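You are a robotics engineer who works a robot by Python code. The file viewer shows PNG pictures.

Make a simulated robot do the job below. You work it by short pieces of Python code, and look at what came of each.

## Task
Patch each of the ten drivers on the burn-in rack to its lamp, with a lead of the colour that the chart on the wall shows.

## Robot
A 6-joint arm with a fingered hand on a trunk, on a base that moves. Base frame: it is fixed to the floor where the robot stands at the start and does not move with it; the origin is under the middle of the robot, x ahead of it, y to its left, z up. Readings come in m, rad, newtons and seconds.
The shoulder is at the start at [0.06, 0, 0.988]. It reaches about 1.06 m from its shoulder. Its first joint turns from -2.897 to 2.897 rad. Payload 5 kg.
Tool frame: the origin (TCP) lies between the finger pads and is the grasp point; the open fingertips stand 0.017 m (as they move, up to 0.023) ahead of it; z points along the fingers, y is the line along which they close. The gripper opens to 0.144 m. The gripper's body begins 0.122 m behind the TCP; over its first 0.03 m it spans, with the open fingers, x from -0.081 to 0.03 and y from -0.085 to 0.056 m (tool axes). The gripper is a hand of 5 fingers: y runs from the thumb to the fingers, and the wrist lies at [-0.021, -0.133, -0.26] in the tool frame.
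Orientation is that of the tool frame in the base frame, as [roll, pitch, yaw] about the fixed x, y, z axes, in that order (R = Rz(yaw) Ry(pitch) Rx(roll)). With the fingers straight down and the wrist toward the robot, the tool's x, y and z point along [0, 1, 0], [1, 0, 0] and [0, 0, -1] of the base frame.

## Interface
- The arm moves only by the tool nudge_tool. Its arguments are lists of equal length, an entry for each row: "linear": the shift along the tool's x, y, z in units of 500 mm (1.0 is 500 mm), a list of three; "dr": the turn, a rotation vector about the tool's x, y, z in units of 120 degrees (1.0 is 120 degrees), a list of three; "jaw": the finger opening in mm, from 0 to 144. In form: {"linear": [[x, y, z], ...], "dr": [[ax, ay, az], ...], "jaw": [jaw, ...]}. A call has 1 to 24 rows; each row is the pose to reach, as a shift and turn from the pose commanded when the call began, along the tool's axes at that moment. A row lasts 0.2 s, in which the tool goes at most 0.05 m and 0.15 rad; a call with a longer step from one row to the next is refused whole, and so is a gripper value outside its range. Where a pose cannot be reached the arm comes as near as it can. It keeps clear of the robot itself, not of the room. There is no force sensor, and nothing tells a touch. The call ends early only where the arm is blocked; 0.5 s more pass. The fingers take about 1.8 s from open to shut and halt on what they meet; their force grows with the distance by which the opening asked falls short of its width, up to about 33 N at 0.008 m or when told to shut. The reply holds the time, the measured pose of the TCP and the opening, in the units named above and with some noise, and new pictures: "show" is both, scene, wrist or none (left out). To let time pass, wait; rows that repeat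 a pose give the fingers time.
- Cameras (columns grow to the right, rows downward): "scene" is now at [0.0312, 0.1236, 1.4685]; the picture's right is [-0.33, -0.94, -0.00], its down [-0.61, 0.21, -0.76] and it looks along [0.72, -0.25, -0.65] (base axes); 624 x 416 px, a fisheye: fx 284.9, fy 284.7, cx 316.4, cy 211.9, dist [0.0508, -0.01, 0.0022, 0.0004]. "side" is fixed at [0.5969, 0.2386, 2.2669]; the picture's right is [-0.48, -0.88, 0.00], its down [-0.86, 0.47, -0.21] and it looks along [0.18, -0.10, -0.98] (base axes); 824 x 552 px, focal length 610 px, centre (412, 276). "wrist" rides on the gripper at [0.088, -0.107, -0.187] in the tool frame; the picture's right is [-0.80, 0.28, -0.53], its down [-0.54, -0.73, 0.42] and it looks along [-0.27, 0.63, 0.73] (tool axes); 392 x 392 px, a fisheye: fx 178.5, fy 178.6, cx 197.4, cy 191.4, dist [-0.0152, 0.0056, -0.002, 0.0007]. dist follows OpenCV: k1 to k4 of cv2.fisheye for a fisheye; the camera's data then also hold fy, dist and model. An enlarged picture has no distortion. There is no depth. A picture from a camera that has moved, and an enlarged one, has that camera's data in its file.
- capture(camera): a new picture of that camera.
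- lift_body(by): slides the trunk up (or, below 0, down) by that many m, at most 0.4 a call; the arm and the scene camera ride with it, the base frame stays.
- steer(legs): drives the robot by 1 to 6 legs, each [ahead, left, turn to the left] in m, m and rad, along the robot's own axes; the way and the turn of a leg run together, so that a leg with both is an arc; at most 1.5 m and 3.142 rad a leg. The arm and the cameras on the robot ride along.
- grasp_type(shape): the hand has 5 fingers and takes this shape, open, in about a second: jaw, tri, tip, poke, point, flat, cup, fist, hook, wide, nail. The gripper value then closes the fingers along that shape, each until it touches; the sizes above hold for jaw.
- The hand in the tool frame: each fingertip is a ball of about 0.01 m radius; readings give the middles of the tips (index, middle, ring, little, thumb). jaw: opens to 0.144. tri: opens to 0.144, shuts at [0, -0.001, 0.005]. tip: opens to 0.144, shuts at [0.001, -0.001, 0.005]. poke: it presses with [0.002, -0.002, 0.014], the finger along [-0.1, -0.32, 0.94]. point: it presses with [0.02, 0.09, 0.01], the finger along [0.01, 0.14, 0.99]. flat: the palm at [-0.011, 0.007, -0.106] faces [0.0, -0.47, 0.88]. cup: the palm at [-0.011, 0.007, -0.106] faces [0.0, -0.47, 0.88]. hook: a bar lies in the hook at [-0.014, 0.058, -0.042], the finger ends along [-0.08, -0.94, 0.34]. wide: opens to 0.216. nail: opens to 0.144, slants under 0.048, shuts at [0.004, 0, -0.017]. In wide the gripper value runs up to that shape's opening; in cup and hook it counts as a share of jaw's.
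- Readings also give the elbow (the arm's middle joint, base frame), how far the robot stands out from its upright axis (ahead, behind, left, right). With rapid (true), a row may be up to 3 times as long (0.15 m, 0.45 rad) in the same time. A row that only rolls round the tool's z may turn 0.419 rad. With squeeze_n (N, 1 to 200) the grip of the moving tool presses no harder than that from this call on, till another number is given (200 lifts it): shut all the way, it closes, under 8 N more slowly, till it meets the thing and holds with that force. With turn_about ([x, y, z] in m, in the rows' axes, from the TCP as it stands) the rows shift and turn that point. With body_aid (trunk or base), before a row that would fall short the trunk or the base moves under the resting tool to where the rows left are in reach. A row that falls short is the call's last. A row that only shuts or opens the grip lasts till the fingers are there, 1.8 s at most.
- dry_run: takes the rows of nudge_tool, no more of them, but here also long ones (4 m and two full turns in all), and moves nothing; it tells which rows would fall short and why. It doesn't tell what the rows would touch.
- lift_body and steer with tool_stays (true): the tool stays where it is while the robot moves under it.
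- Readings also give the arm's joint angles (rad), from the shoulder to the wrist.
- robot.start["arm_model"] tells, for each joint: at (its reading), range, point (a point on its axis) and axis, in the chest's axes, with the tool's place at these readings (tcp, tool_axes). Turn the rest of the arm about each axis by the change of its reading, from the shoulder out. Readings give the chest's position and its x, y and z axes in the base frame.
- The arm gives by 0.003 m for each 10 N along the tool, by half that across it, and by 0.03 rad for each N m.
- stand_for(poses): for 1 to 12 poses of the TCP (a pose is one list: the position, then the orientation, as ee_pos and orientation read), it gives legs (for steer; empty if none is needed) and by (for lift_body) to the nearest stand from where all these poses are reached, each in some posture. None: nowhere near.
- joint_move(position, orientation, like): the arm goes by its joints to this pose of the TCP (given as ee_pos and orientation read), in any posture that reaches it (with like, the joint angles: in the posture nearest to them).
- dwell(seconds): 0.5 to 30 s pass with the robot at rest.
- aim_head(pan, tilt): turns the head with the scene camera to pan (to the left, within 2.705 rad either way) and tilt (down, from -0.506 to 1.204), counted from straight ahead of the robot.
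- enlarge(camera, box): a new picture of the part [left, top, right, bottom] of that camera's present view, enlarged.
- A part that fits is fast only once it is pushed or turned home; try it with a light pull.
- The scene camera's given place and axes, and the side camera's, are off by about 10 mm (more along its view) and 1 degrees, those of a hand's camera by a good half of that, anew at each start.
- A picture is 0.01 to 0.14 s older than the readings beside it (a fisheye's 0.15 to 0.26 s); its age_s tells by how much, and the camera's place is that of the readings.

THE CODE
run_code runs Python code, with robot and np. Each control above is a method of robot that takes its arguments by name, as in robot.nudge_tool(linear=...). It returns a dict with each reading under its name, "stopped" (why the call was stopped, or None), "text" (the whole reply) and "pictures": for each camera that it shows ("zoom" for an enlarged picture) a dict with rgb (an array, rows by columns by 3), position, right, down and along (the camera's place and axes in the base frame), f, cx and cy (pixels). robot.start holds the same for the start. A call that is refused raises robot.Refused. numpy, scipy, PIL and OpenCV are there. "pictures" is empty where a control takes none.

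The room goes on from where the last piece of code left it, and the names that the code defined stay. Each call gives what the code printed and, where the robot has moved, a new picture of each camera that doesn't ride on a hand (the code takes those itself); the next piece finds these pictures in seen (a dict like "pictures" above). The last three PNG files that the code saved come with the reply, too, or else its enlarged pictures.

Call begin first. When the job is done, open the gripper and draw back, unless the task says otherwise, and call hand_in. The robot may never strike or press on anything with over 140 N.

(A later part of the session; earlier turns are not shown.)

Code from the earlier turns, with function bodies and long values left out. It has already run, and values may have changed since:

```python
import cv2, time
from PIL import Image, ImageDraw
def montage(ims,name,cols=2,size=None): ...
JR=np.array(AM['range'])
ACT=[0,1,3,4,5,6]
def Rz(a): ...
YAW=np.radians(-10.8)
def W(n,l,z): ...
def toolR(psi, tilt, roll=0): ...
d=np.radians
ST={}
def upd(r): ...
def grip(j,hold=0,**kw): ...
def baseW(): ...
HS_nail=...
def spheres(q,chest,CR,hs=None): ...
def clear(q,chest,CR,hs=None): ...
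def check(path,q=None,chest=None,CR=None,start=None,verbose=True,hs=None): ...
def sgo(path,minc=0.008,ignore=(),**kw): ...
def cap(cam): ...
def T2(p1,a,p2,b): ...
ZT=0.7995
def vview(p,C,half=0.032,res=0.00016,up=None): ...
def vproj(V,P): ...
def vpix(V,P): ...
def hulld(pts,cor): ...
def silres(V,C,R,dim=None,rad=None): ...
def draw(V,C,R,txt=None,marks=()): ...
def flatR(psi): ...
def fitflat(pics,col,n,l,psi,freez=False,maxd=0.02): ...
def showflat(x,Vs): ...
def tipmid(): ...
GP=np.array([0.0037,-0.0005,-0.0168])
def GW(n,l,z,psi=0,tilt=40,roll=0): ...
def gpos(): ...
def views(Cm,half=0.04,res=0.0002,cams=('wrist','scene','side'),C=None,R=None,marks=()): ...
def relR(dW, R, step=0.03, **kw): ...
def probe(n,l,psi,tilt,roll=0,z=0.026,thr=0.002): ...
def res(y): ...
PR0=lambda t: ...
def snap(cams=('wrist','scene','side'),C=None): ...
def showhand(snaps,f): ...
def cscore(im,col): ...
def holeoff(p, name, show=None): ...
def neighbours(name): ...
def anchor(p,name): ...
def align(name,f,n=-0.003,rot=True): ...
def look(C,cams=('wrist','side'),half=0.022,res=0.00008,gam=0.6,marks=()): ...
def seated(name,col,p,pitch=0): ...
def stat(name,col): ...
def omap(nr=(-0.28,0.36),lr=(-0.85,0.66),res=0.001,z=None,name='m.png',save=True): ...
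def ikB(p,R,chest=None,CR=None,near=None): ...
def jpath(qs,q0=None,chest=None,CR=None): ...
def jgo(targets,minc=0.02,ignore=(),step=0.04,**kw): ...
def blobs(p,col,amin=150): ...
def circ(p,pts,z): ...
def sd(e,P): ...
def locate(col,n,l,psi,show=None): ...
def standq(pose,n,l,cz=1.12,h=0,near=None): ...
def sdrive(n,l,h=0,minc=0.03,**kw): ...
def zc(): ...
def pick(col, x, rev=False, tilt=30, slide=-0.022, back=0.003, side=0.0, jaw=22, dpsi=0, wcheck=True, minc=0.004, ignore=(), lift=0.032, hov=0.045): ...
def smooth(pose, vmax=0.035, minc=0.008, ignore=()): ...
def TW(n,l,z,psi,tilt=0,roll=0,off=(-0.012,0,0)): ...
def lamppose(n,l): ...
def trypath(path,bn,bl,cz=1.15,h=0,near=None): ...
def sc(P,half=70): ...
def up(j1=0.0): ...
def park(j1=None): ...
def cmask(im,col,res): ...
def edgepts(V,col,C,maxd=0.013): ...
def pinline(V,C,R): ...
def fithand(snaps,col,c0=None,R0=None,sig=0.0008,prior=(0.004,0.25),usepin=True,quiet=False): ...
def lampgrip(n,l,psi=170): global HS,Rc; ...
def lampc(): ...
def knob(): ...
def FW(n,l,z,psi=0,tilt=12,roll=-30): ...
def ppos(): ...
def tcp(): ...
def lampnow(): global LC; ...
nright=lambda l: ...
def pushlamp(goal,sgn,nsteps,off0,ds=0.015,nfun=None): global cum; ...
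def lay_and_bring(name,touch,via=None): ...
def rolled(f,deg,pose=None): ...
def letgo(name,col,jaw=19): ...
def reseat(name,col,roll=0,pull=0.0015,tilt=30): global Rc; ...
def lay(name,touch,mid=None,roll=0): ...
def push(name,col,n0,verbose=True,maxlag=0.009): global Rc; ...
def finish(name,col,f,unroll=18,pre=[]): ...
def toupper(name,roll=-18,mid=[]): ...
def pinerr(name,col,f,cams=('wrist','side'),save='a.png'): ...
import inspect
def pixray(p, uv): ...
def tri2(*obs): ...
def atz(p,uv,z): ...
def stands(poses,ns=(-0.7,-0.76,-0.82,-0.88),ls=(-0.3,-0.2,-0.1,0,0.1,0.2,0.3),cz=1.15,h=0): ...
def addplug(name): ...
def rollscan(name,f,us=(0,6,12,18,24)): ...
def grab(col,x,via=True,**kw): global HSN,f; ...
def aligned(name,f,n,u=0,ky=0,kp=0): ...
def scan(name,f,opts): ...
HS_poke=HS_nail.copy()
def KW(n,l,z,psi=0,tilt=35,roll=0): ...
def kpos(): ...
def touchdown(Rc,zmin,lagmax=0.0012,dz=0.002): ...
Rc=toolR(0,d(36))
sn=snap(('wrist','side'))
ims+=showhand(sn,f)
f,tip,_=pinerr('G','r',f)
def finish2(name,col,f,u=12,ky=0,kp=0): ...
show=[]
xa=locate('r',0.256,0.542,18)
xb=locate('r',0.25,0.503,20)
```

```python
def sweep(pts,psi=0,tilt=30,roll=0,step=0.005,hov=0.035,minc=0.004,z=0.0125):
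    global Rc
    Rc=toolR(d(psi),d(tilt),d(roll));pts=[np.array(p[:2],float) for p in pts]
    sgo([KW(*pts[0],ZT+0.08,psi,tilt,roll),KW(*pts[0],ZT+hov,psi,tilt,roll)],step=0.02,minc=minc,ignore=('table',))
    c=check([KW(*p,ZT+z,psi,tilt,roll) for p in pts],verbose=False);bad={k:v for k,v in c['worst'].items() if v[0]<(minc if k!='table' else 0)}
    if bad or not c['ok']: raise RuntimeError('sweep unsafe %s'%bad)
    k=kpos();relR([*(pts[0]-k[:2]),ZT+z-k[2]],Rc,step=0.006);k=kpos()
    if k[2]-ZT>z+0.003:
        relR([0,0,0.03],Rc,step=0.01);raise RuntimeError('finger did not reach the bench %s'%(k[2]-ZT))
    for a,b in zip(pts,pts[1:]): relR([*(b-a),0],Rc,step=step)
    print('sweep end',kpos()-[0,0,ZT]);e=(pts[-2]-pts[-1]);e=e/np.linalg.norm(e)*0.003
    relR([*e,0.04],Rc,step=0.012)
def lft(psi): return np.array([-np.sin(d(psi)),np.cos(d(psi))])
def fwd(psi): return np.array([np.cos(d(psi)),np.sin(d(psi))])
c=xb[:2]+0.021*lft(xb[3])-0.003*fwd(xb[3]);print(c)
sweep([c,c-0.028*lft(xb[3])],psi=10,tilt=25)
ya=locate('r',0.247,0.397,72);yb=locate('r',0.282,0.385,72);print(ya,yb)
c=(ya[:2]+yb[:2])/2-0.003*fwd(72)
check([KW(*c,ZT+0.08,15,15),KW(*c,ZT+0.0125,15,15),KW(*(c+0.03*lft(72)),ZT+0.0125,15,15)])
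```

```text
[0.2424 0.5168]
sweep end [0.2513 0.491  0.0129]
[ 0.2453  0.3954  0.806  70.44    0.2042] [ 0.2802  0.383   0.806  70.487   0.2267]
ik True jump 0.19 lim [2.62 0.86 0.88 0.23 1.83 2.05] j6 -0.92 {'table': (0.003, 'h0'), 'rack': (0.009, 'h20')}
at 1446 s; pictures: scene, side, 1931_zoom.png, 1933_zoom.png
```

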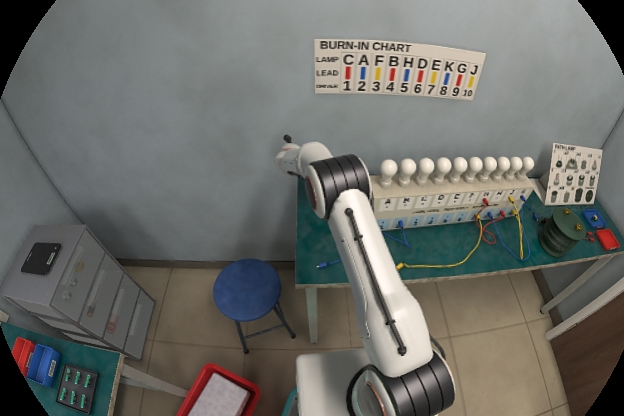

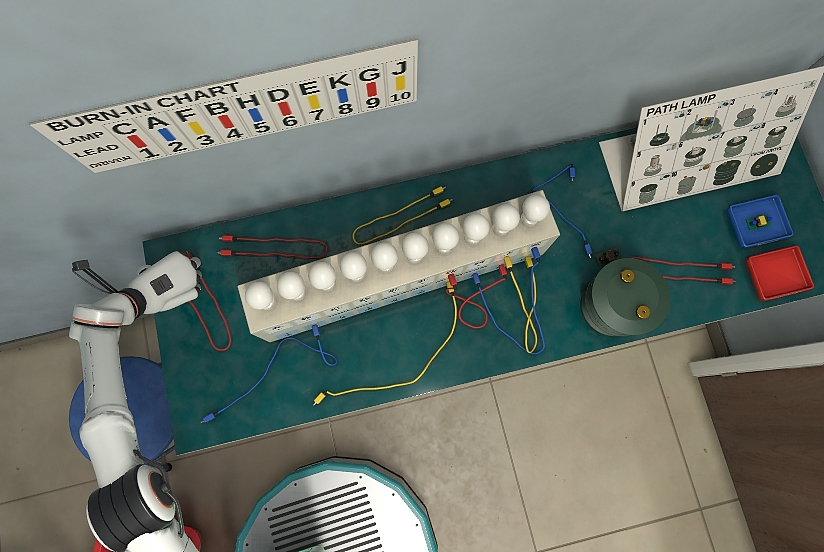

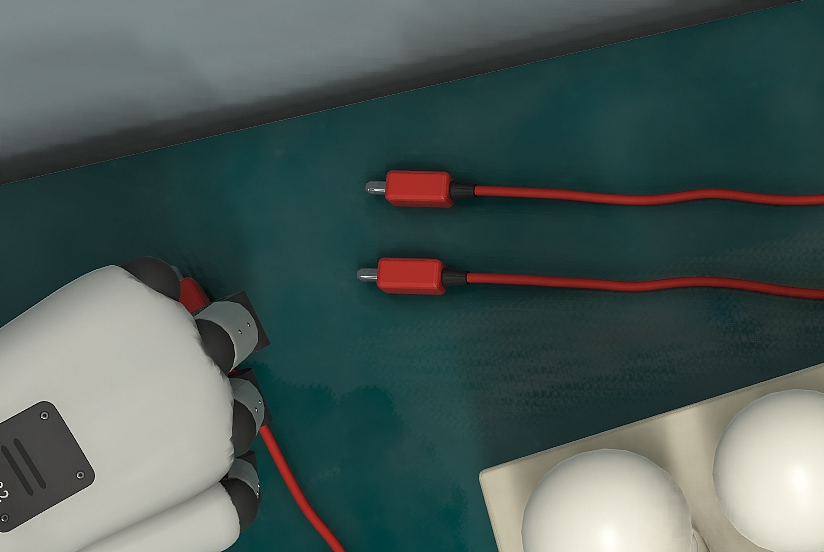

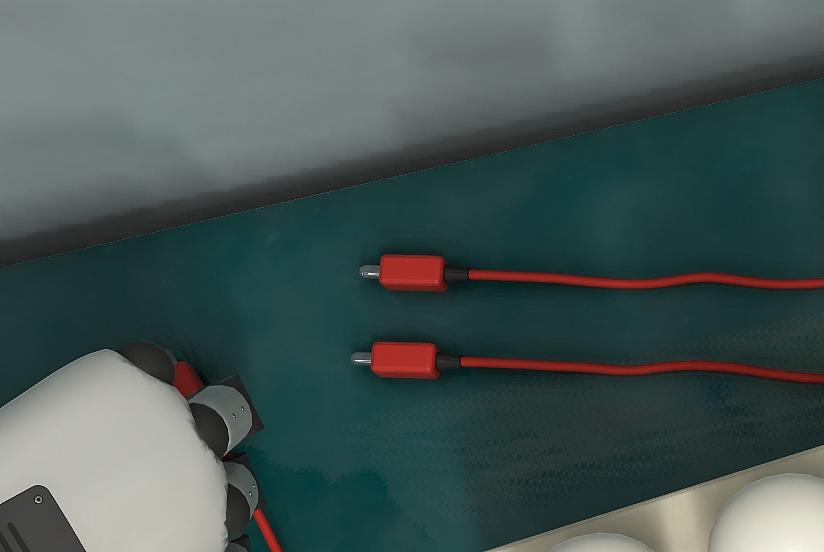

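```python
c=(ya[:2]+yb[:2])/2-0.002*fwd(70.5)
pts=[c-0.02*fwd(70.5),c,c-0.016*lft(70.5),c+0.018*lft(70.5)]
r=check([KW(*pts[0],ZT+0.08,15,12,-8)]+[KW(*p,ZT+0.0125,15,12,-8) for p in pts])
if r['ok']:
    sweep(pts,psi=15,tilt=12,roll=-8,minc=0.012)
    sgo([KW(0.25,0.45,0.95,15,15,-8)]);jgo([KW(0.08,0.6,1.0,10,40)])
    upd(robot.grasp_type(shape='nail'));HS=HS_nail;grip(22,squeeze_n=8)
    o=omap((0.1,0.36),(0.3,0.62),0.0005)
```

```text
ik True jump 0.14 lim [2.62 0.72 0.66 0.34 1.71 2.15] j6 -0.99 {'table': (0.003, 'h0'), 'rack': (0.029, 'h20'), 'wall': (0.033, 'h25')}
sweep end [0.2456 0.3926 0.0116]
at 1463 s; pictures: scene, side, m.png
```

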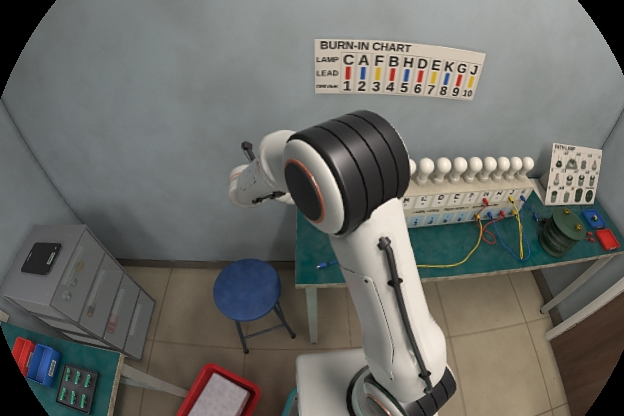

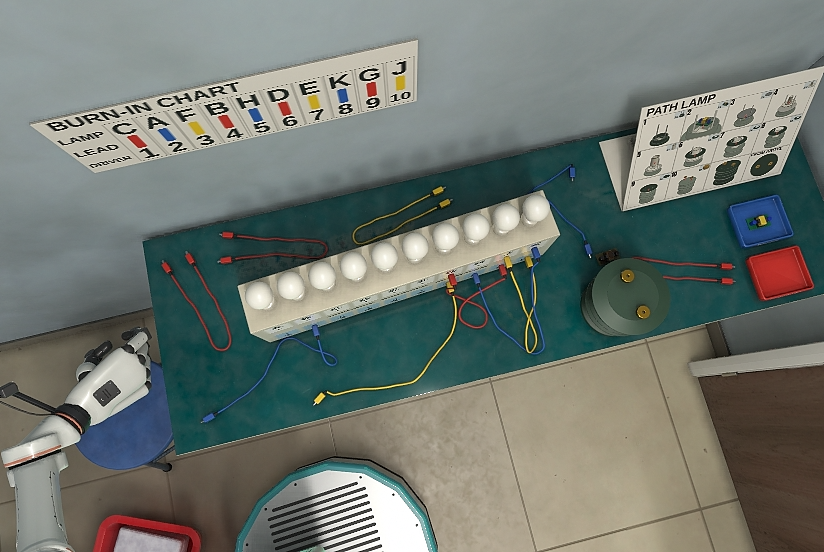

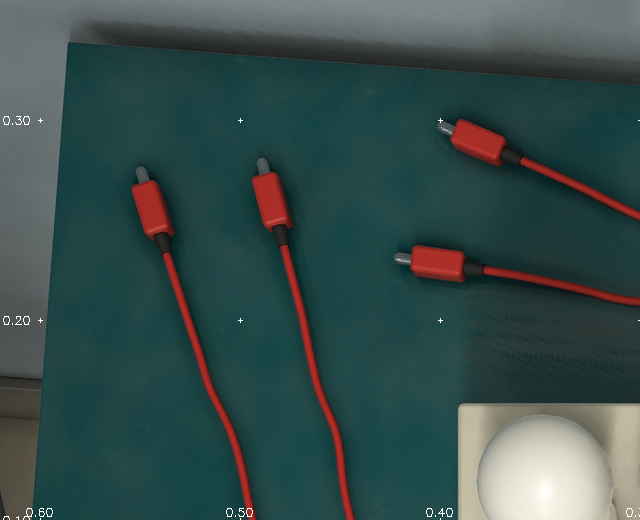

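```python
xa=locate('r',0.256,0.542,18)
sgo([GW(xa[0]-0.05,xa[1]-0.01,0.95,xa[3],32)])
ims=pick('r',xa,tilt=31,slide=0,back=0.0045,side=0.0,jaw=22)
sn=snap(('wrist','scene'));f=fithand(sn,'r');HSN=list(sn);ims+=showhand(sn,f)
montage(ims,'a.png',cols=3)
```

```text
wrist-side diff mm [-1.  -1.7] -0.6 res 0.06
land 0.0132 down 0.0122 xy err [-0.7  1.4] rot [ 0.003 -0.002  0.003]
gap 0.0131 0.0082
in hand(1 views): ctr(a,left,up) [ 4.4  2.2 -0.8] roll,pitchdown,yawleft [-6.5  1.2  1.2] offs [] pins [(0.2, 8.2)]
at 1473 s; pictures: scene, side, a.png
```

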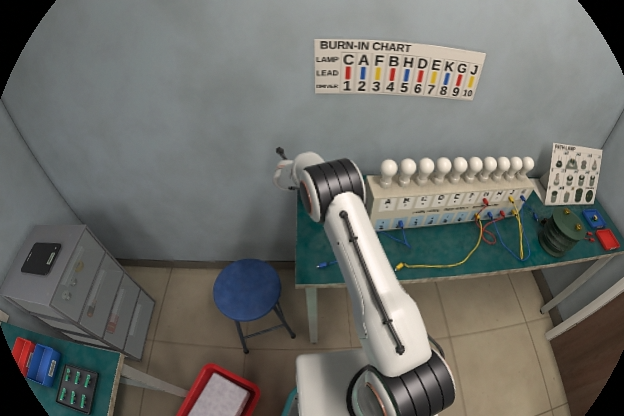

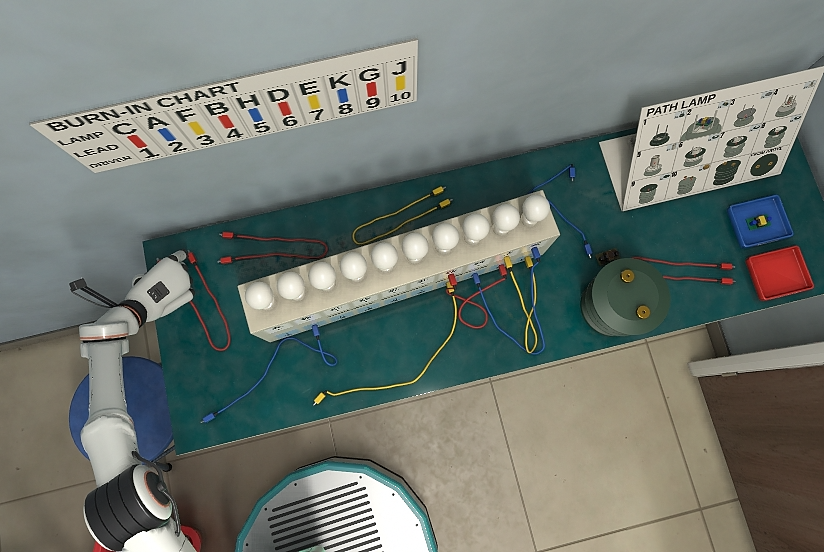

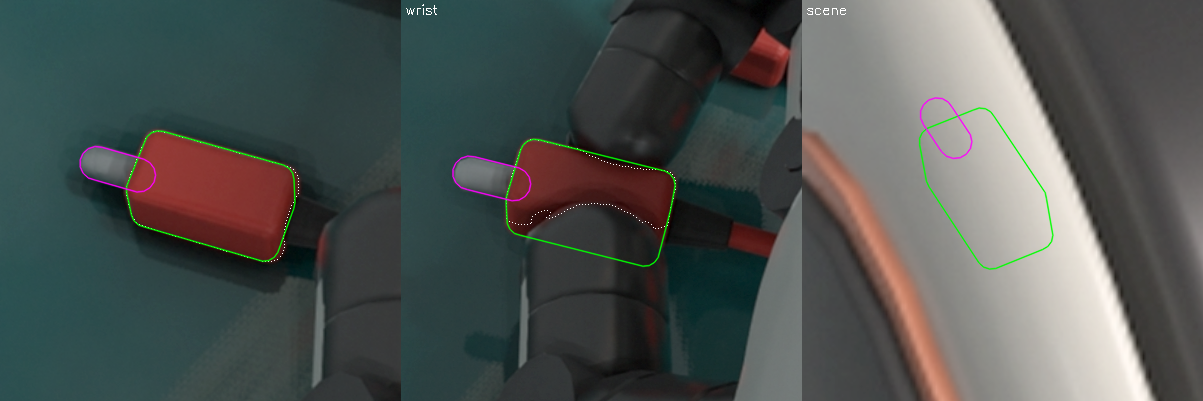

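```python
HSN=[sn[0]]
sgo([GW(0.23,0.52,0.95,12,35),GW(0.2,0.5,1.12,5,48),GW(0.2,0.49,1.28,0,57)],step=0.02)
smooth(GW(0.2,0.49,1.40,0,60));upd(robot.dwell(seconds=1))
smooth(GW(0.05,0.48,1.41,0,60))
b=baseW();sdrive(-0.81,b[1]);print(gpos())
smooth(GW(-0.1,0.70,1.41,0,60)) if False else None
trypath([GW(-0.085,0.42,1.37,0,60),GW(-0.085,0.32,1.28,0,58),GW(-0.09,0.13,1.15,0,50),GW(-0.09,-0.029,0.99,0,35),GW(-0.02,-0.029,0.85,0,30,-16)],-0.81,0.2)
```

```text
[-0.1197  0.4793  1.4124]
(-0.81, 0.2, 1.15) [-0.67  0.33  1.33  2.46 -1.63  0.17] ik True jump 0.09 lim [2.19 1.07 0.56 0.4  1.23 2.79] j6 -0.61 {'table': (0.037, 'h4'), 'rack': (0.009, 'h0'), 'bulbs': (0.032, 'h25'), 'p7': (0.02, 'h1'), 'pG': (0.01, 'h2')}
at 1488 s; pictures: scene, side
```

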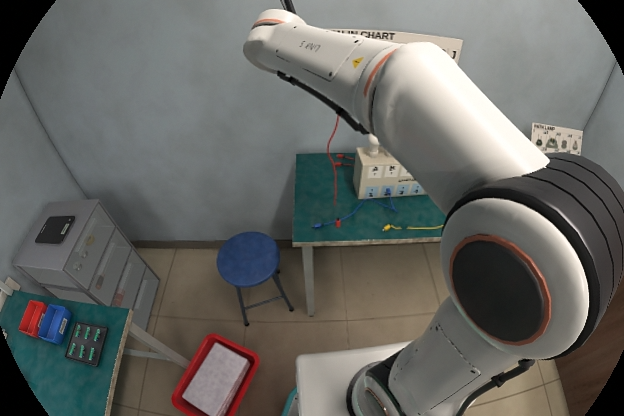

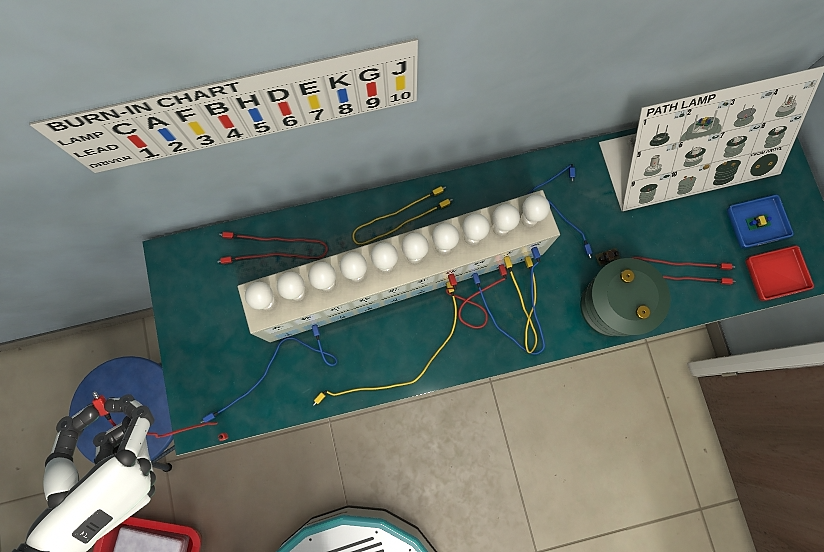

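```python
sdrive(-0.81,0.16);upd(robot.dwell(seconds=4));print(baseW(),gpos())
smooth(GW(-0.09,0.43,1.40,0,60));upd(robot.dwell(seconds=4))
lay(6,(-0.135,0.43),roll=-16)
grip(0,hold=1,squeeze_n=33)
f,tip,_=pinerr(6,'r',f)
scan(6,f,[(0,0,0),(6,0,0),(12,0,0)])
```

```text
[-0.8084  0.1645  0.2934] [-0.1187  0.2019  1.4125]
in hand(2 views): ctr(a,left,up) [ 4.7  0.1 -2.8] roll,pitchdown,yawleft [ 4.2 -2.1  1.3] offs [-0.  -0.3] pins [(0.2, 5.3), (0.0, 7.8)]
anchored tip rel. hole (n,l,z) mm [-11.   -0.1   3.2] axis yaw/pitch-up deg [1.7 1.5]
(0, 0, 0) {'rack': (0.006, 'h0'), 'bulbs': (0.019, 'h25'), 'pG': (0.012, 'h2')}
(6, 0, 0) {'rack': (0.006, 'h0'), 'bulbs': (0.019, 'h25'), 'p7': (0.018, 'h1'), 'pG': (0.011, 'h2')}
(12, 0, 0) {'rack': (0.006, 'h0'), 'bulbs': (0.019, 'h25'), 'p7': (0.013, 'h1'), 'pG': (0.007, 'h3')}
at 1525 s; pictures: scene, side, a.png
```

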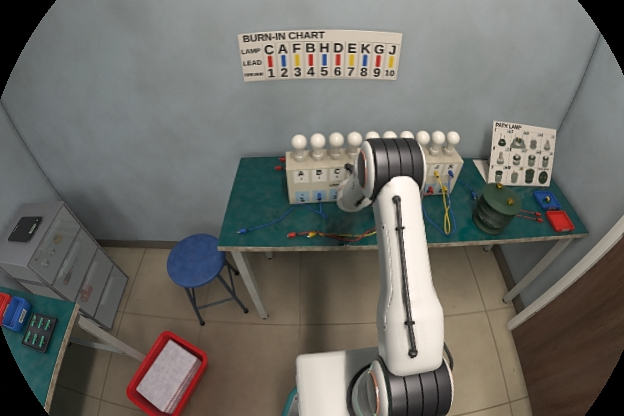

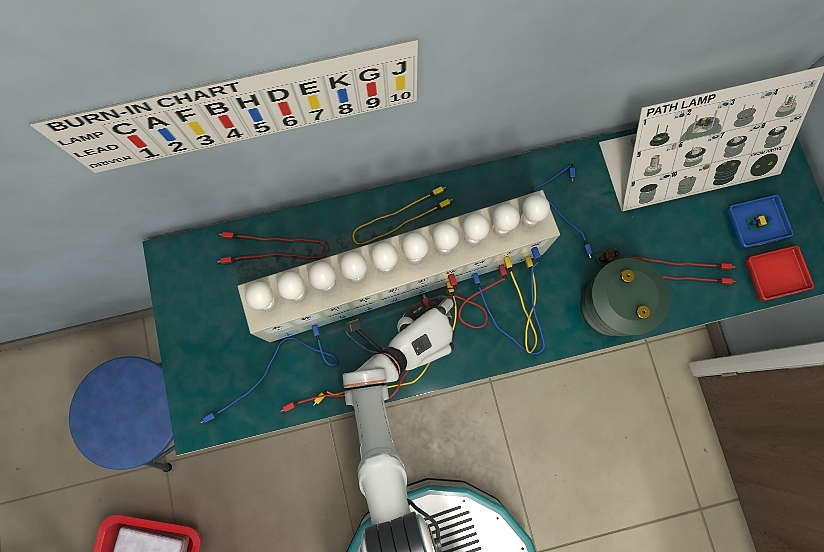

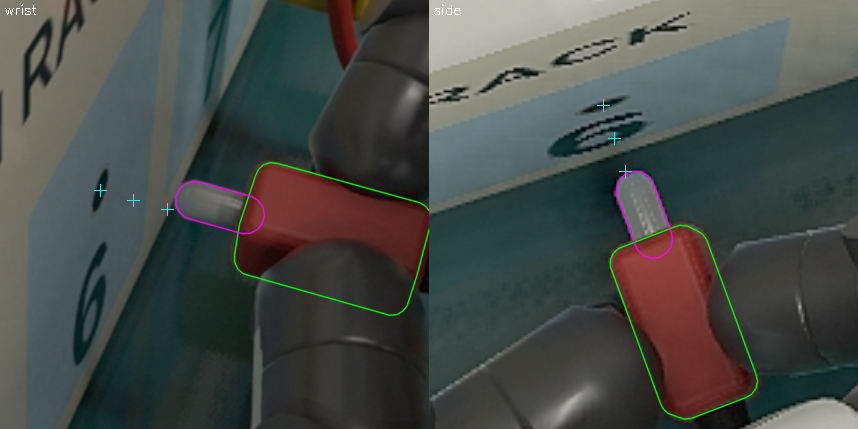

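```python
ok=finish2(6,'r',f,5,0,0);print(ok)
if ok:
    sgo([GW(-0.12,0.0,1.05,0,38)]);park(1.1)
    o=omap((-0.26,0.1),(-0.36,0.62),0.0007)
```

```text
6 cmd/lag/depth/yaw: 4.0/1.5/1.9/1 6.5/0.6/3.1/1 9.0/3.2/4.2/1 11.5/3.0/5.5/2 14.0/1.9/8.9/-0 16.5/3.4/9.8/1 18.3/5.9/9.8/-0 20.1/8.2/9.8/-0 10.9/-0.5/10.0/-0 
6 after release [ 9.8 -0.  -5.4  0.3]
True
at 1545 s; pictures: scene, side, b.png, m.png
```

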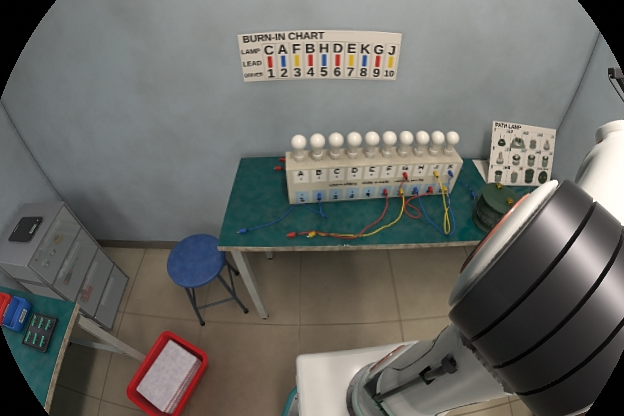

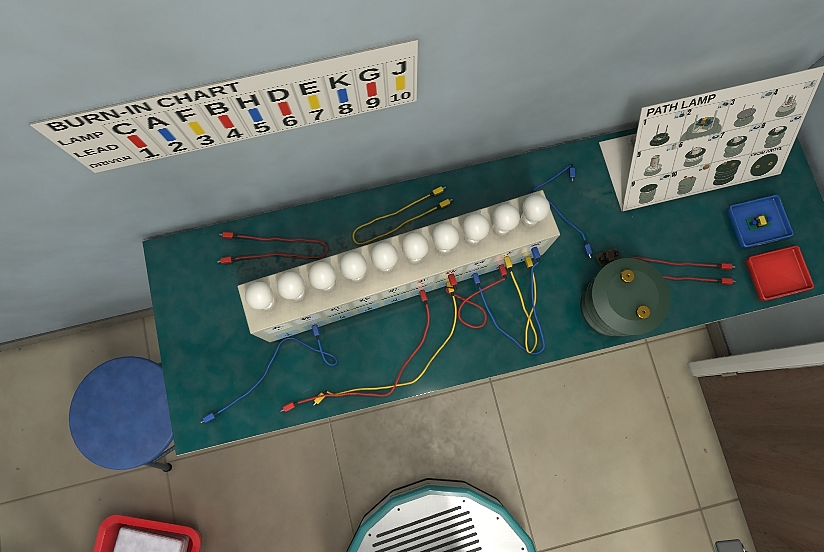

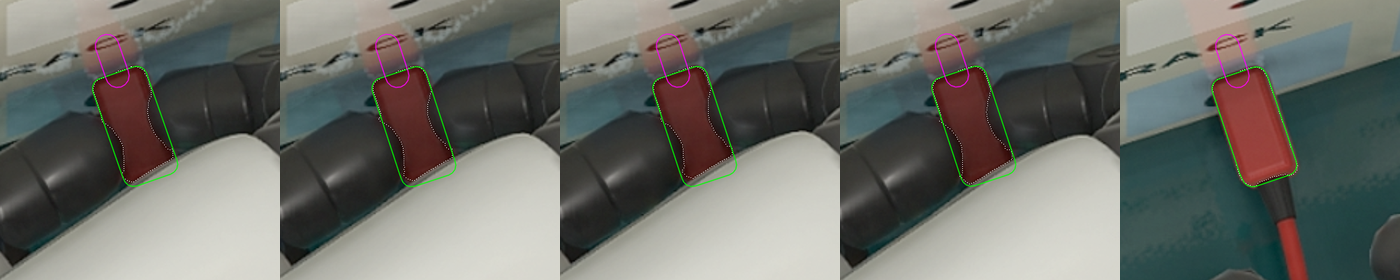

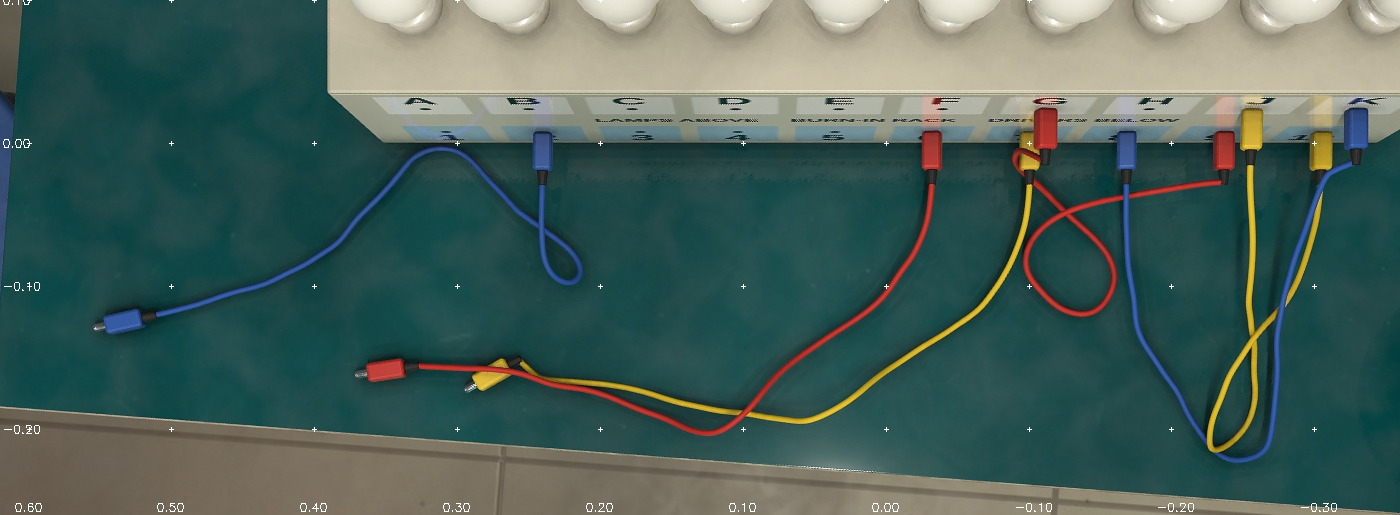

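```python
show=[];b1=locate('b',0.178,-0.49,165,show);b2=locate('b',-0.022,-0.455,178,show);print(b1,b2)
def search(n,l,z,psis,tilts,bns,bls,rolls=(0,),top=8,cz=1.15,fn=None,skip=('table',),hs=(0,)):
    out=[];fn=fn or GW
    for psi in psis:
      for t in tilts:
        for ro in rolls:
          P=fn(n,l,z,psi,t,ro)
          for bn in bns:
            for bl in bls:
              for h in hs:
                if bn>-0.2268+0.0704*bl-0.36: continue
                ch=W(bn,bl,cz);CR=Rz(YAW+d(h));q=ikB(*P,ch,CR,near=np.array([0,0.6,0,1.8,1.0,-1,0.5]))
                if q is None: continue
                c={k:v for k,v in clear(q,ch,CR).items() if k not in skip};k=min(c,key=lambda k:c[k][0])
                m=min(np.minimum(q-JR[:,0],JR[:,1]-q)[ACT].min(),-q[5])
                out.append((min(c[k][0],0.04)+0.05*min(m,0.4),psi,t,ro,bn,bl,h,k,c[k],round(m,2)))
    out.sort(key=lambda o:-o[0])
    for o in out[:top]: print(o[1:])
    return out
import time;t0=time.time()
out=search(b1[0],b1[1],0.811,[b1[3]-180],[0,10,20,30],[-0.63,-0.7],[-0.6,-0.5,-0.4,-0.3,-0.15]);print(time.time()-t0)
o=omap((-0.28,0.32),(-0.85,-0.25),0.0007)
```

```text
[  0.1773  -0.4891   0.806  160.5262   0.1509] [ -0.0218  -0.4535   0.806  176.3392   0.0995]
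(np.float64(-19.473813082336193), 20, 0, -0.63, -0.5, 0, 'bulbs', (-0.034, 'fore'), np.float64(0.06))
(np.float64(-19.473813082336193), 20, 0, -0.63, -0.4, 0, 'bulbs', (-0.041, 'fore'), np.float64(0.18))
(np.float64(-19.473813082336193), 10, 0, -0.63, -0.3, 0, 'bulbs', (-0.034, 'fore'), np.float64(0.02))
(np.float64(-19.473813082336193), 30, 0, -0.63, -0.4, 0, 'bulbs', (-0.053, 'fore'), np.float64(0.42))
(np.float64(-19.473813082336193), 20, 0, -0.63, -0.3, 0, 'bulbs', (-0.048, 'fore'), np.float64(0.27))
(np.float64(-19.473813082336193), 30, 0, -0.63, -0.5, 0, 'rack', (-0.051, 'wrist'), np.float64(0.28))
(np.float64(-19.473813082336193), 30, 0, -0.63, -0.3, 0, 'bulbs', (-0.059, 'fore'), np.float64(0.53))
(np.float64(-19.473813082336193), 30, 0, -0.7, -0.4, 0, 'bulbs', (-0.052, 'fore'), np.float64(0.25))
2.590219259262085
at 1545 s; pictures: m.png
```

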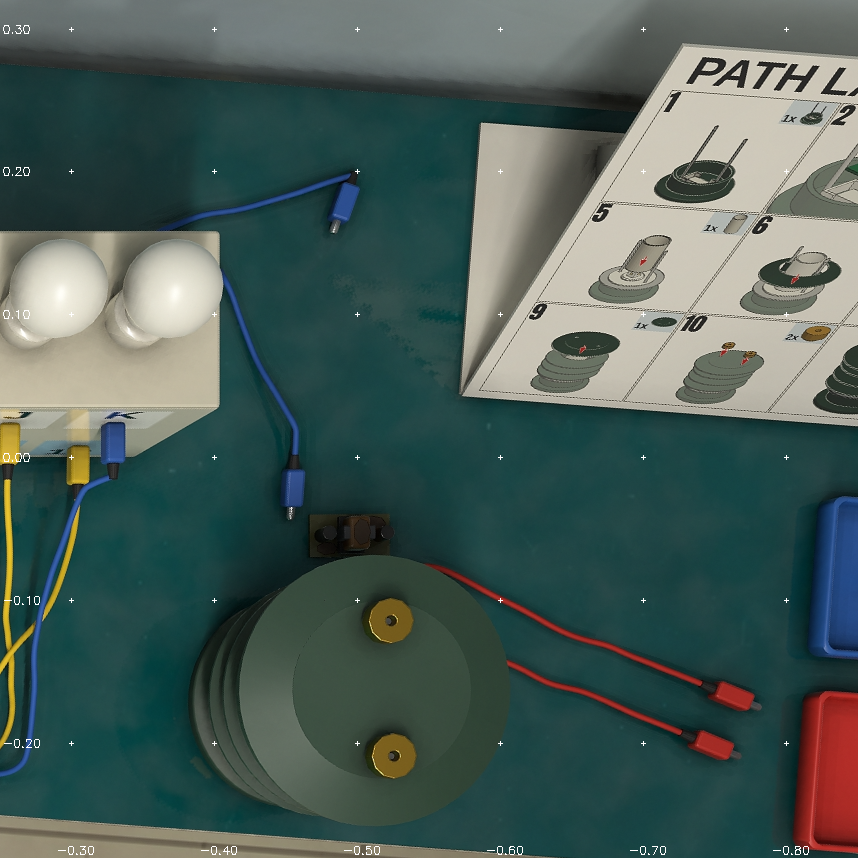

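```python
for (n,l) in ((0.177,-0.489),(-0.022,-0.4535),(0.07,-0.46)):
    print('at',n,l)
    for psi in (0,15,30,45,60,75,90,110):
        print(psi,end=' ');r=search(n,l,0.811,[psi],[-10,0,10,20,30],[-0.64,-0.72],[-0.6,-0.45,-0.3],rolls=(0,),top=1)
        if not r: print()
```

```text
at 0.177 -0.489
0 (0, 20, 0, -0.64, -0.45, 0, 'bulbs', (-0.018, 'fore'), np.float64(0.43))
15 (15, 20, 0, -0.64, -0.6, 0, 'rack', (0.012, 'wrist'), np.float64(0.48))
30 (30, 0, 0, -0.64, -0.3, 0, 'bulbs', (0.007, 'fore'), np.float64(0.4))
45 (45, -10, 0, -0.64, -0.45, 0, 'board', (0.007, 'h17'), np.float64(0.37))
60 (60, -10, 0, -0.64, -0.45, 0, 'rack', (-0.003, 'h25'), np.float64(0.54))
75 (75, 0, 0, -0.64, -0.6, 0, 'board', (-0.007, 'h17'), np.float64(0.38))
90 (90, -10, 0, -0.64, -0.6, 0, 'rack', (-0.004, 'h25'), np.float64(0.36))
110 (110, -10, 0, -0.64, -0.3, 0, 'board2', (0.005, 'wrist'), np.float64(0.43))
at -0.022 -0.4535
0 (0, 0, 0, -0.64, -0.3, 0, 'lamp', (-0.024, 'h20'), np.float64(0.43))
15 (15, 0, 0, -0.64, -0.45, 0, 'bulbs', (-0.033, 'h25'), np.float64(0.46))
30 (30, 0, 0, -0.64, -0.6, 0, 'lamp', (-0.032, 'h22'), np.float64(0.43))
45 (45, -10, 0, -0.64, -0.6, 0, 'lamp', (-0.012, 'wrist'), np.float64(0.45))
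60 (60, -10, 0, -0.64, -0.6, 0, 'lamp', (-0.023, 'wrist'), np.float64(0.68))
75 (75, -10, 0, -0.64, -0.6, 0, 'lamp', (-0.024, 'wrist'), np.float64(0.58))
90 (90, 30, 0, -0.64, -0.6, 0, 'lamp', (-0.011, 'wrist'), np.float64(0.46))
110 (110, 20, 0, -0.64, -0.6, 0, 'pcb', (-0.01, 'h4'), np.float64(0.58))
at 0.07 -0.46
0 (0, 30, 0, -0.64, -0.6, 0, 'bulbs', (-0.007, 'h25'), np.float64(0.56))
15 (15, 20, 0, -0.64, -0.6, 0, 'bulbs', (-0.009, 'h25'), np.float64(0.61))
30 (30, 20, 0, -0.64, -0.6, 0, 'lamp', (-0.017, 'wrist'), np.float64(0.7))
45 (45, 10, 0, -0.64, -0.6, 0, 'bulbs', (-0.013, 'h25'), np.float64(0.61))
60 (60, 10, 0, -0.64, -0.6, 0, 'lamp', (-0.003, 'wrist'), np.float64(0.4))
75 (75, 10, 0, -0.72, -0.3, 0, 'lamp', (0.005, 'wrist'), np.float64(0.22))
90 (90, -10, 0, -0.72, -0.6, 0, 'lamp', (0.015, 'wrist'), np.float64(0.38))
110 (110, 0, 0, -0.64, -0.3, 0, 'lamp', (0.002, 'h25'), np.float64(0.53))
at 1545 s; pictures: none, as the robot has not moved
```

```python
r=search(0.177,-0.489,0.811,[0,5,10,15,20,25],[10,15,20,25,30],[-0.635,-0.68],[-0.61,-0.52],rolls=(0,6),top=14,hs=(0,))
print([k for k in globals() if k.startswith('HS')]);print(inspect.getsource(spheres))
```

```text
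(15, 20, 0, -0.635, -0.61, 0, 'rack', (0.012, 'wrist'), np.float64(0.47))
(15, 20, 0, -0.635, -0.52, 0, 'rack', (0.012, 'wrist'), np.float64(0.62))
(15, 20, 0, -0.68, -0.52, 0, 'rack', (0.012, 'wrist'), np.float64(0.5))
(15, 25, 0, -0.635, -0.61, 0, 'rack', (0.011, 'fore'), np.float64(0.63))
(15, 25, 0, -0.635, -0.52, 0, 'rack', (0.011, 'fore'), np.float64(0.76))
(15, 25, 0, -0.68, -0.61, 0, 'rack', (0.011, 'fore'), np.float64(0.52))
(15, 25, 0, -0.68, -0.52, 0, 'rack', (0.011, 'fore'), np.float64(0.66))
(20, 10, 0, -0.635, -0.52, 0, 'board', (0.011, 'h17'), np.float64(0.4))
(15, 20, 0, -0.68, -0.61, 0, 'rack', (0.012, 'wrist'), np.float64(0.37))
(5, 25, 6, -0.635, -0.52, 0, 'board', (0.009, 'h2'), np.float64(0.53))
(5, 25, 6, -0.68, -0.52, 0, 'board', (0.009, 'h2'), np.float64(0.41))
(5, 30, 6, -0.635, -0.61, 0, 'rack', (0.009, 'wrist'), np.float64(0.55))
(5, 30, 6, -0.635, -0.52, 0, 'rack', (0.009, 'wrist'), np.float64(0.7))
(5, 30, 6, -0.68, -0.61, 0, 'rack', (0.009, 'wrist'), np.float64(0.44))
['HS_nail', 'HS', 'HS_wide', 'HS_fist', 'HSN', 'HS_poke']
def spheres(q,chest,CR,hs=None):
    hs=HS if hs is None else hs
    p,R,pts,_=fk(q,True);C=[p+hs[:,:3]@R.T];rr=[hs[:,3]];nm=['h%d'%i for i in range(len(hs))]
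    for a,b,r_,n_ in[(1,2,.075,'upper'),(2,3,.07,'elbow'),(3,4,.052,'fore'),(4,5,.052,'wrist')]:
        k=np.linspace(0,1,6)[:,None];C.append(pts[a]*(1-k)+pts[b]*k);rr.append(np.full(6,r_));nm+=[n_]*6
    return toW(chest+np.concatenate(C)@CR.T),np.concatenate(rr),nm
at 1545 s; pictures: none, as the robot has not moved
```

```python
P=[GW(0.15,-0.489,1.12,14,40),GW(0.177,-0.489,1.0,14,26),GW(0.177,-0.489,0.9,14,22),GW(0.177,-0.489,0.811,14,22)]
trypath(P,-0.66,-0.53)
up(0);sdrive(-0.8,-0.3);sdrive(-0.66,-0.53);print(baseW())
jgo([GW(0.0,-0.5,1.22,14,50),P[0]])
check(P[1:])
sgo(P[1:3],step=0.02)
p=cap('wrist');Image.fromarray(p['rgb']).resize((800,800)).save('a.png')
```

```text
(-0.66, -0.53, 1.15) [-0.23  0.43  1.64  2.23 -0.83 -0.36] ik True jump 0.06 lim [2.63 0.99 0.92 0.42 1.91 2.42] j6 -0.83 {'table': (-0.0, 'h0'), 'rack': (0.01, 'wrist'), 'bulbs': (0.014, 'fore'), 'board': (0.013, 'h2'), 'board2': (0.011, 'h2')}
[-0.6614 -0.5309  0.2361]
ik True jump 0.06 lim [2.64 0.99 0.92 0.42 1.91 2.42] j6 -0.83 {'table': (-0.0, 'h0'), 'rack': (0.01, 'wrist'), 'bulbs': (0.014, 'fore'), 'board': (0.013, 'h2'), 'board2': (0.011, 'h14')}
at 1564 s; pictures: scene, side, a.png
```

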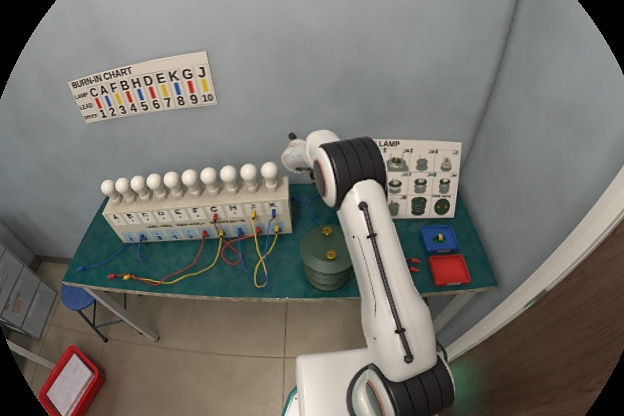

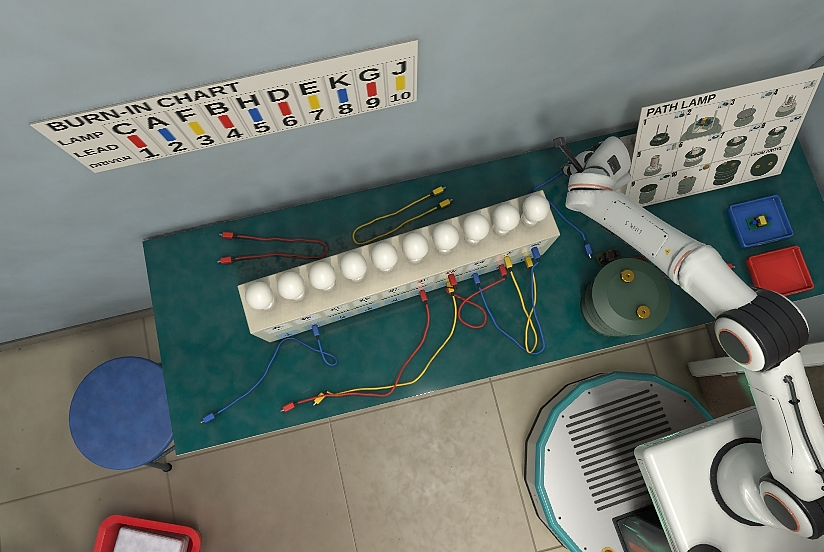

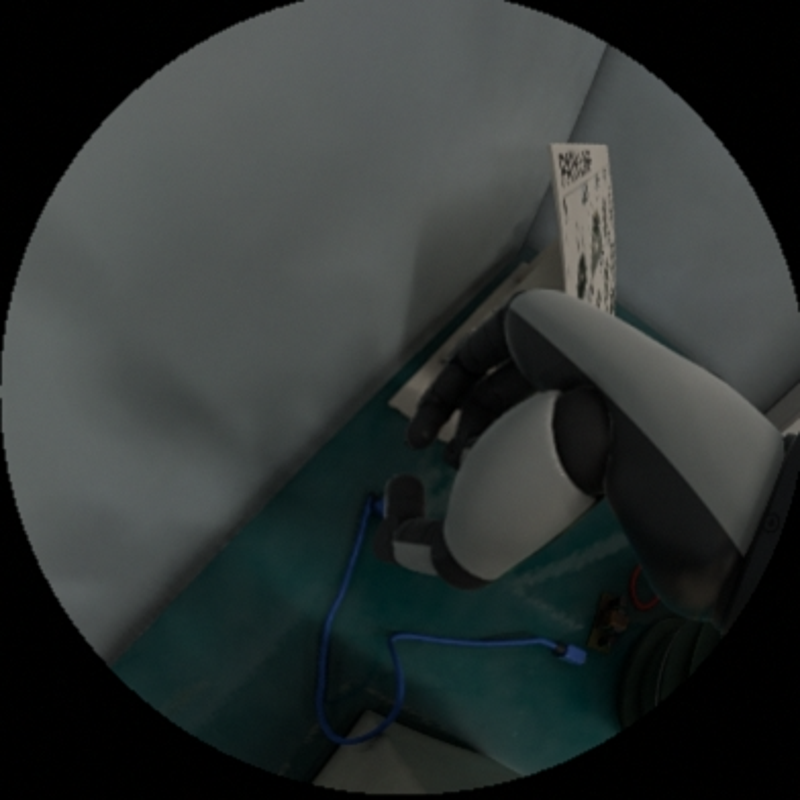

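```python
ims=pick('b',b1,rev=True,tilt=22,slide=0,back=0.0,side=0.0,jaw=29,dpsi=33,wcheck=False,minc=0.006)
ims+=look(ST['p']+ST['R']@GP,cams=('wrist',),half=0.04,res=0.0002)
montage(ims,'a.png',cols=1)
```

```text
land 0.0131 down 0.0124 xy err [ 0.2 -0.7] rot [0.003 0.003 0.005]
gap 0.0196 0.0088
at 1570 s; pictures: scene, side, a.png
```

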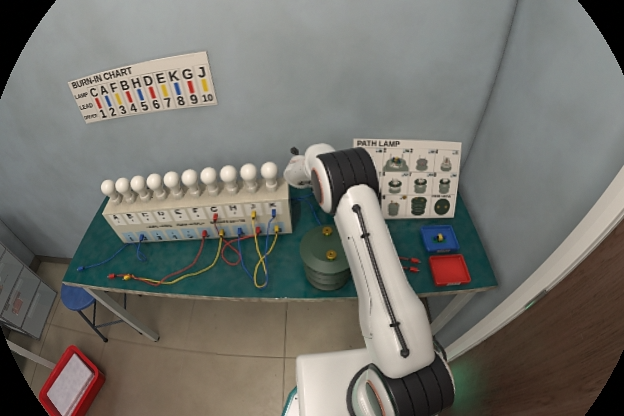

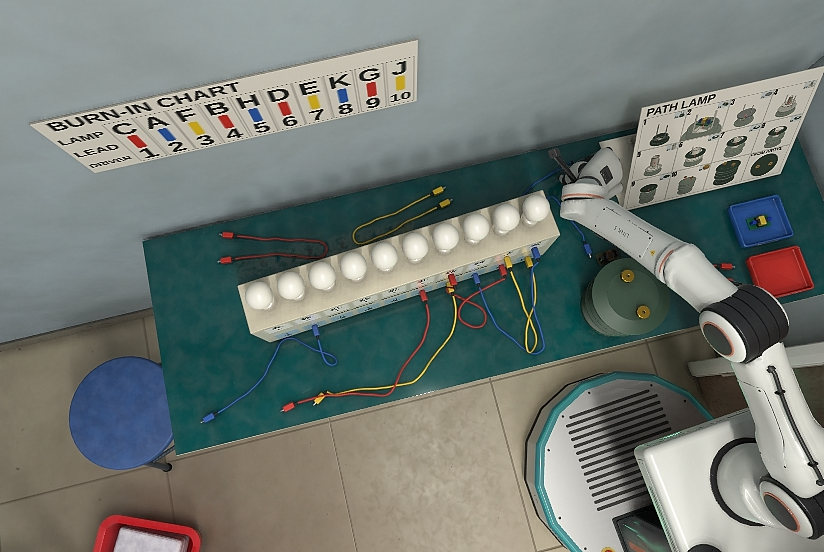

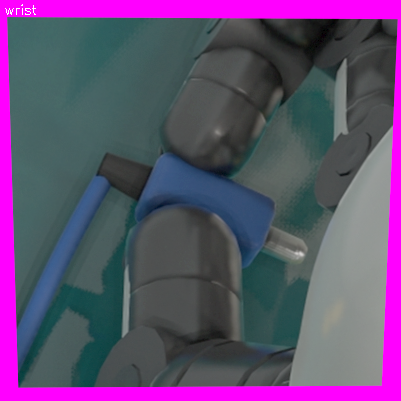

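```python
sgo([GW(0.177,-0.489,1.0,14,26),GW(0.15,-0.485,1.12,12,40),GW(0.08,-0.475,1.22,5,50)],step=0.018,minc=0.006)
p1=cap('wrist')
sgo([GW(0.03,-0.47,1.32,0,57)],step=0.012)
smooth(GW(0.03,-0.47,1.53,0,62));upd(robot.dwell(seconds=1))
p2=cap('wrist');montage([cv2.resize(p1['rgb'],(600,600)),cv2.resize(p2['rgb'],(600,600))],'a.png',cols=2,size=600);print(ST['gap'])
```

```text
0.0075
at 1582 s; pictures: scene, side, a.png
```

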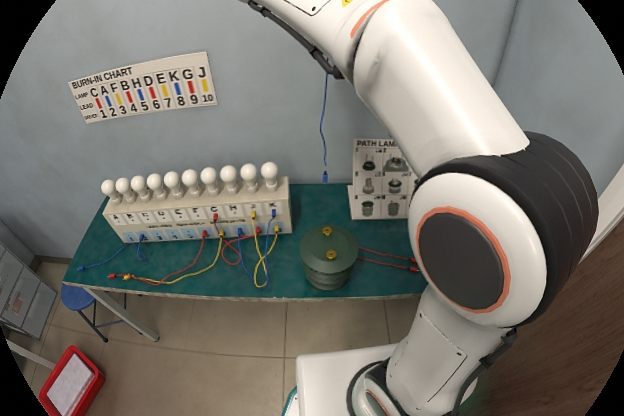

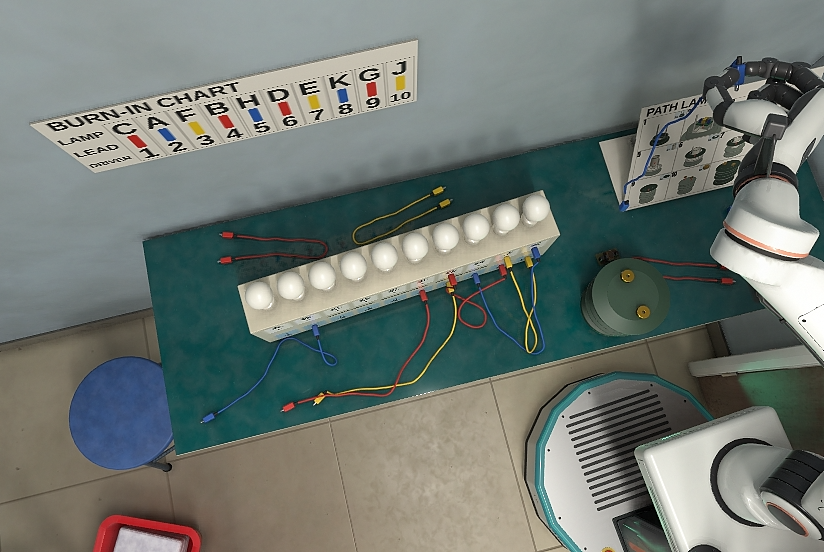

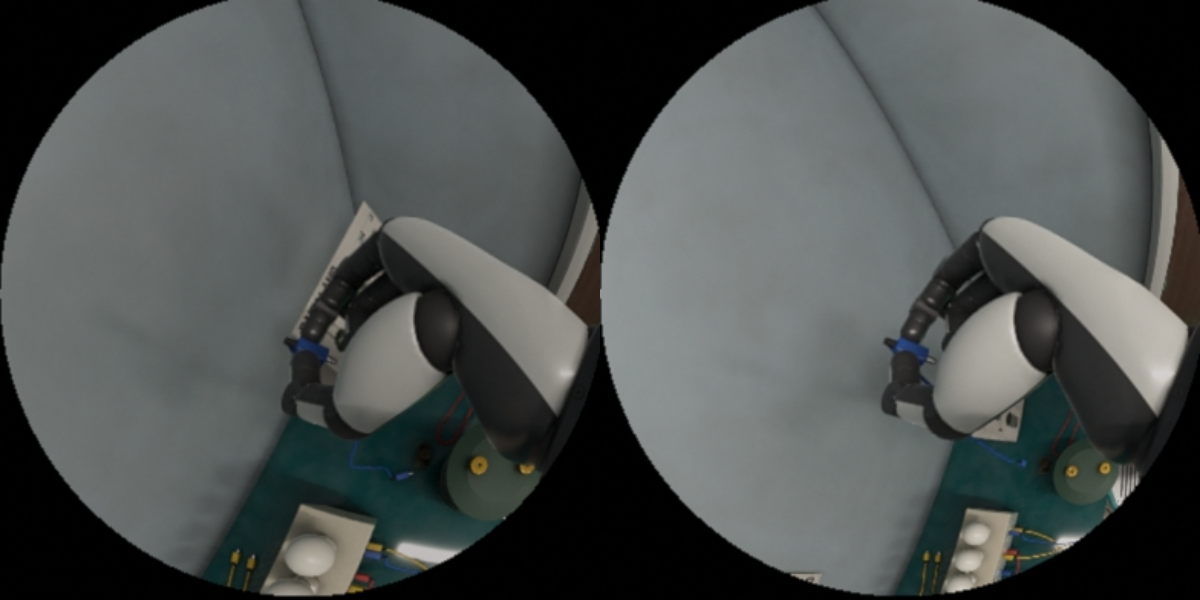

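```python
ps,pc=cap('side'),cap('scene')
hp=tri2((ps,(624,206)),(pc,(325,177)));print(hp,gpos(),hp-gpos())
assert hp[2]>0.99
smooth(GW(0.0,-0.47,1.56,0,62))
sdrive(-0.84,-0.5);upd(robot.dwell(seconds=1));print(gpos())
sdrive(-0.84,0.44);print(gpos())
sdrive(-0.66,0.45);upd(robot.dwell(seconds=4));print(gpos(),baseW())
```

```text
[ 0.0009 -0.4621  1.0645] [ 0.0277 -0.4697  1.5311] [-0.0268  0.0076 -0.4666]
[-0.178  -0.4395  1.5602]
[-0.1791  0.5062  1.5603]
[0.0003 0.5161 1.56  ] [-0.6585  0.449   0.2361]
at 1604 s; pictures: scene, side
```

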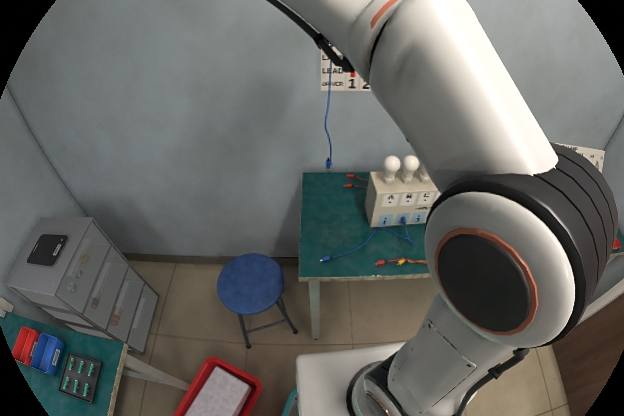

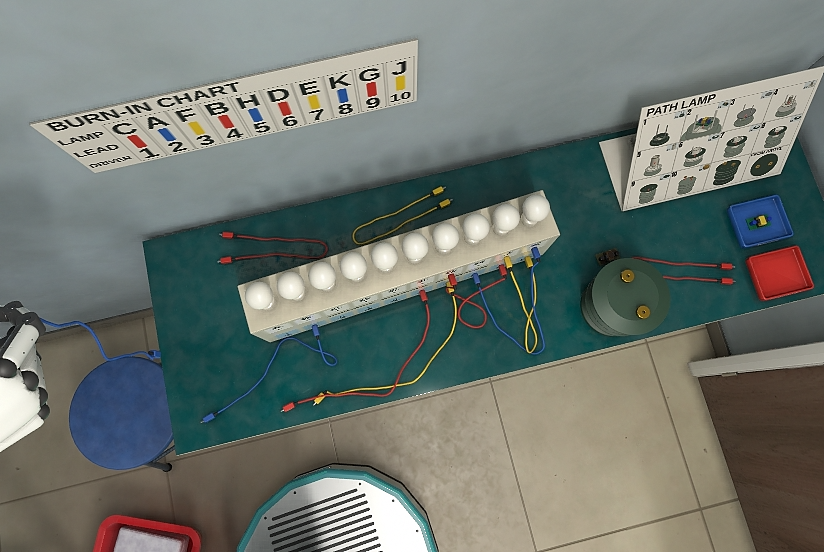

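```python
pth=[GW(0.26,0.51,1.33,0,58),GW(0.26,0.51,1.285,0,58),GW(0.17,0.51,1.24,0,56),GW(0.04,0.5,1.12,0,50),GW(-0.07,0.49,0.97,0,38),GW(-0.13,0.47,0.87,0,28),GW(-0.15,0.47,0.83,0,25)]
r=check([GW(0.1,0.51,1.45,0,60)]+pth)
if r['ok'] and r['margin']>0.05:
    smooth(GW(0.1,0.51,1.45,0,60));smooth(pth[0]);upd(robot.dwell(seconds=3))
    sgo([pth[1]],step=0.01);upd(robot.dwell(seconds=1));sgo(pth[2:],step=0.015)
```

```text
ik True jump 0.14 lim [2.39 1.36 0.23 0.34 1.29 2.45] j6 -0.9 {'table': (0.019, 'h0')}
at 1630 s; pictures: scene, side
```

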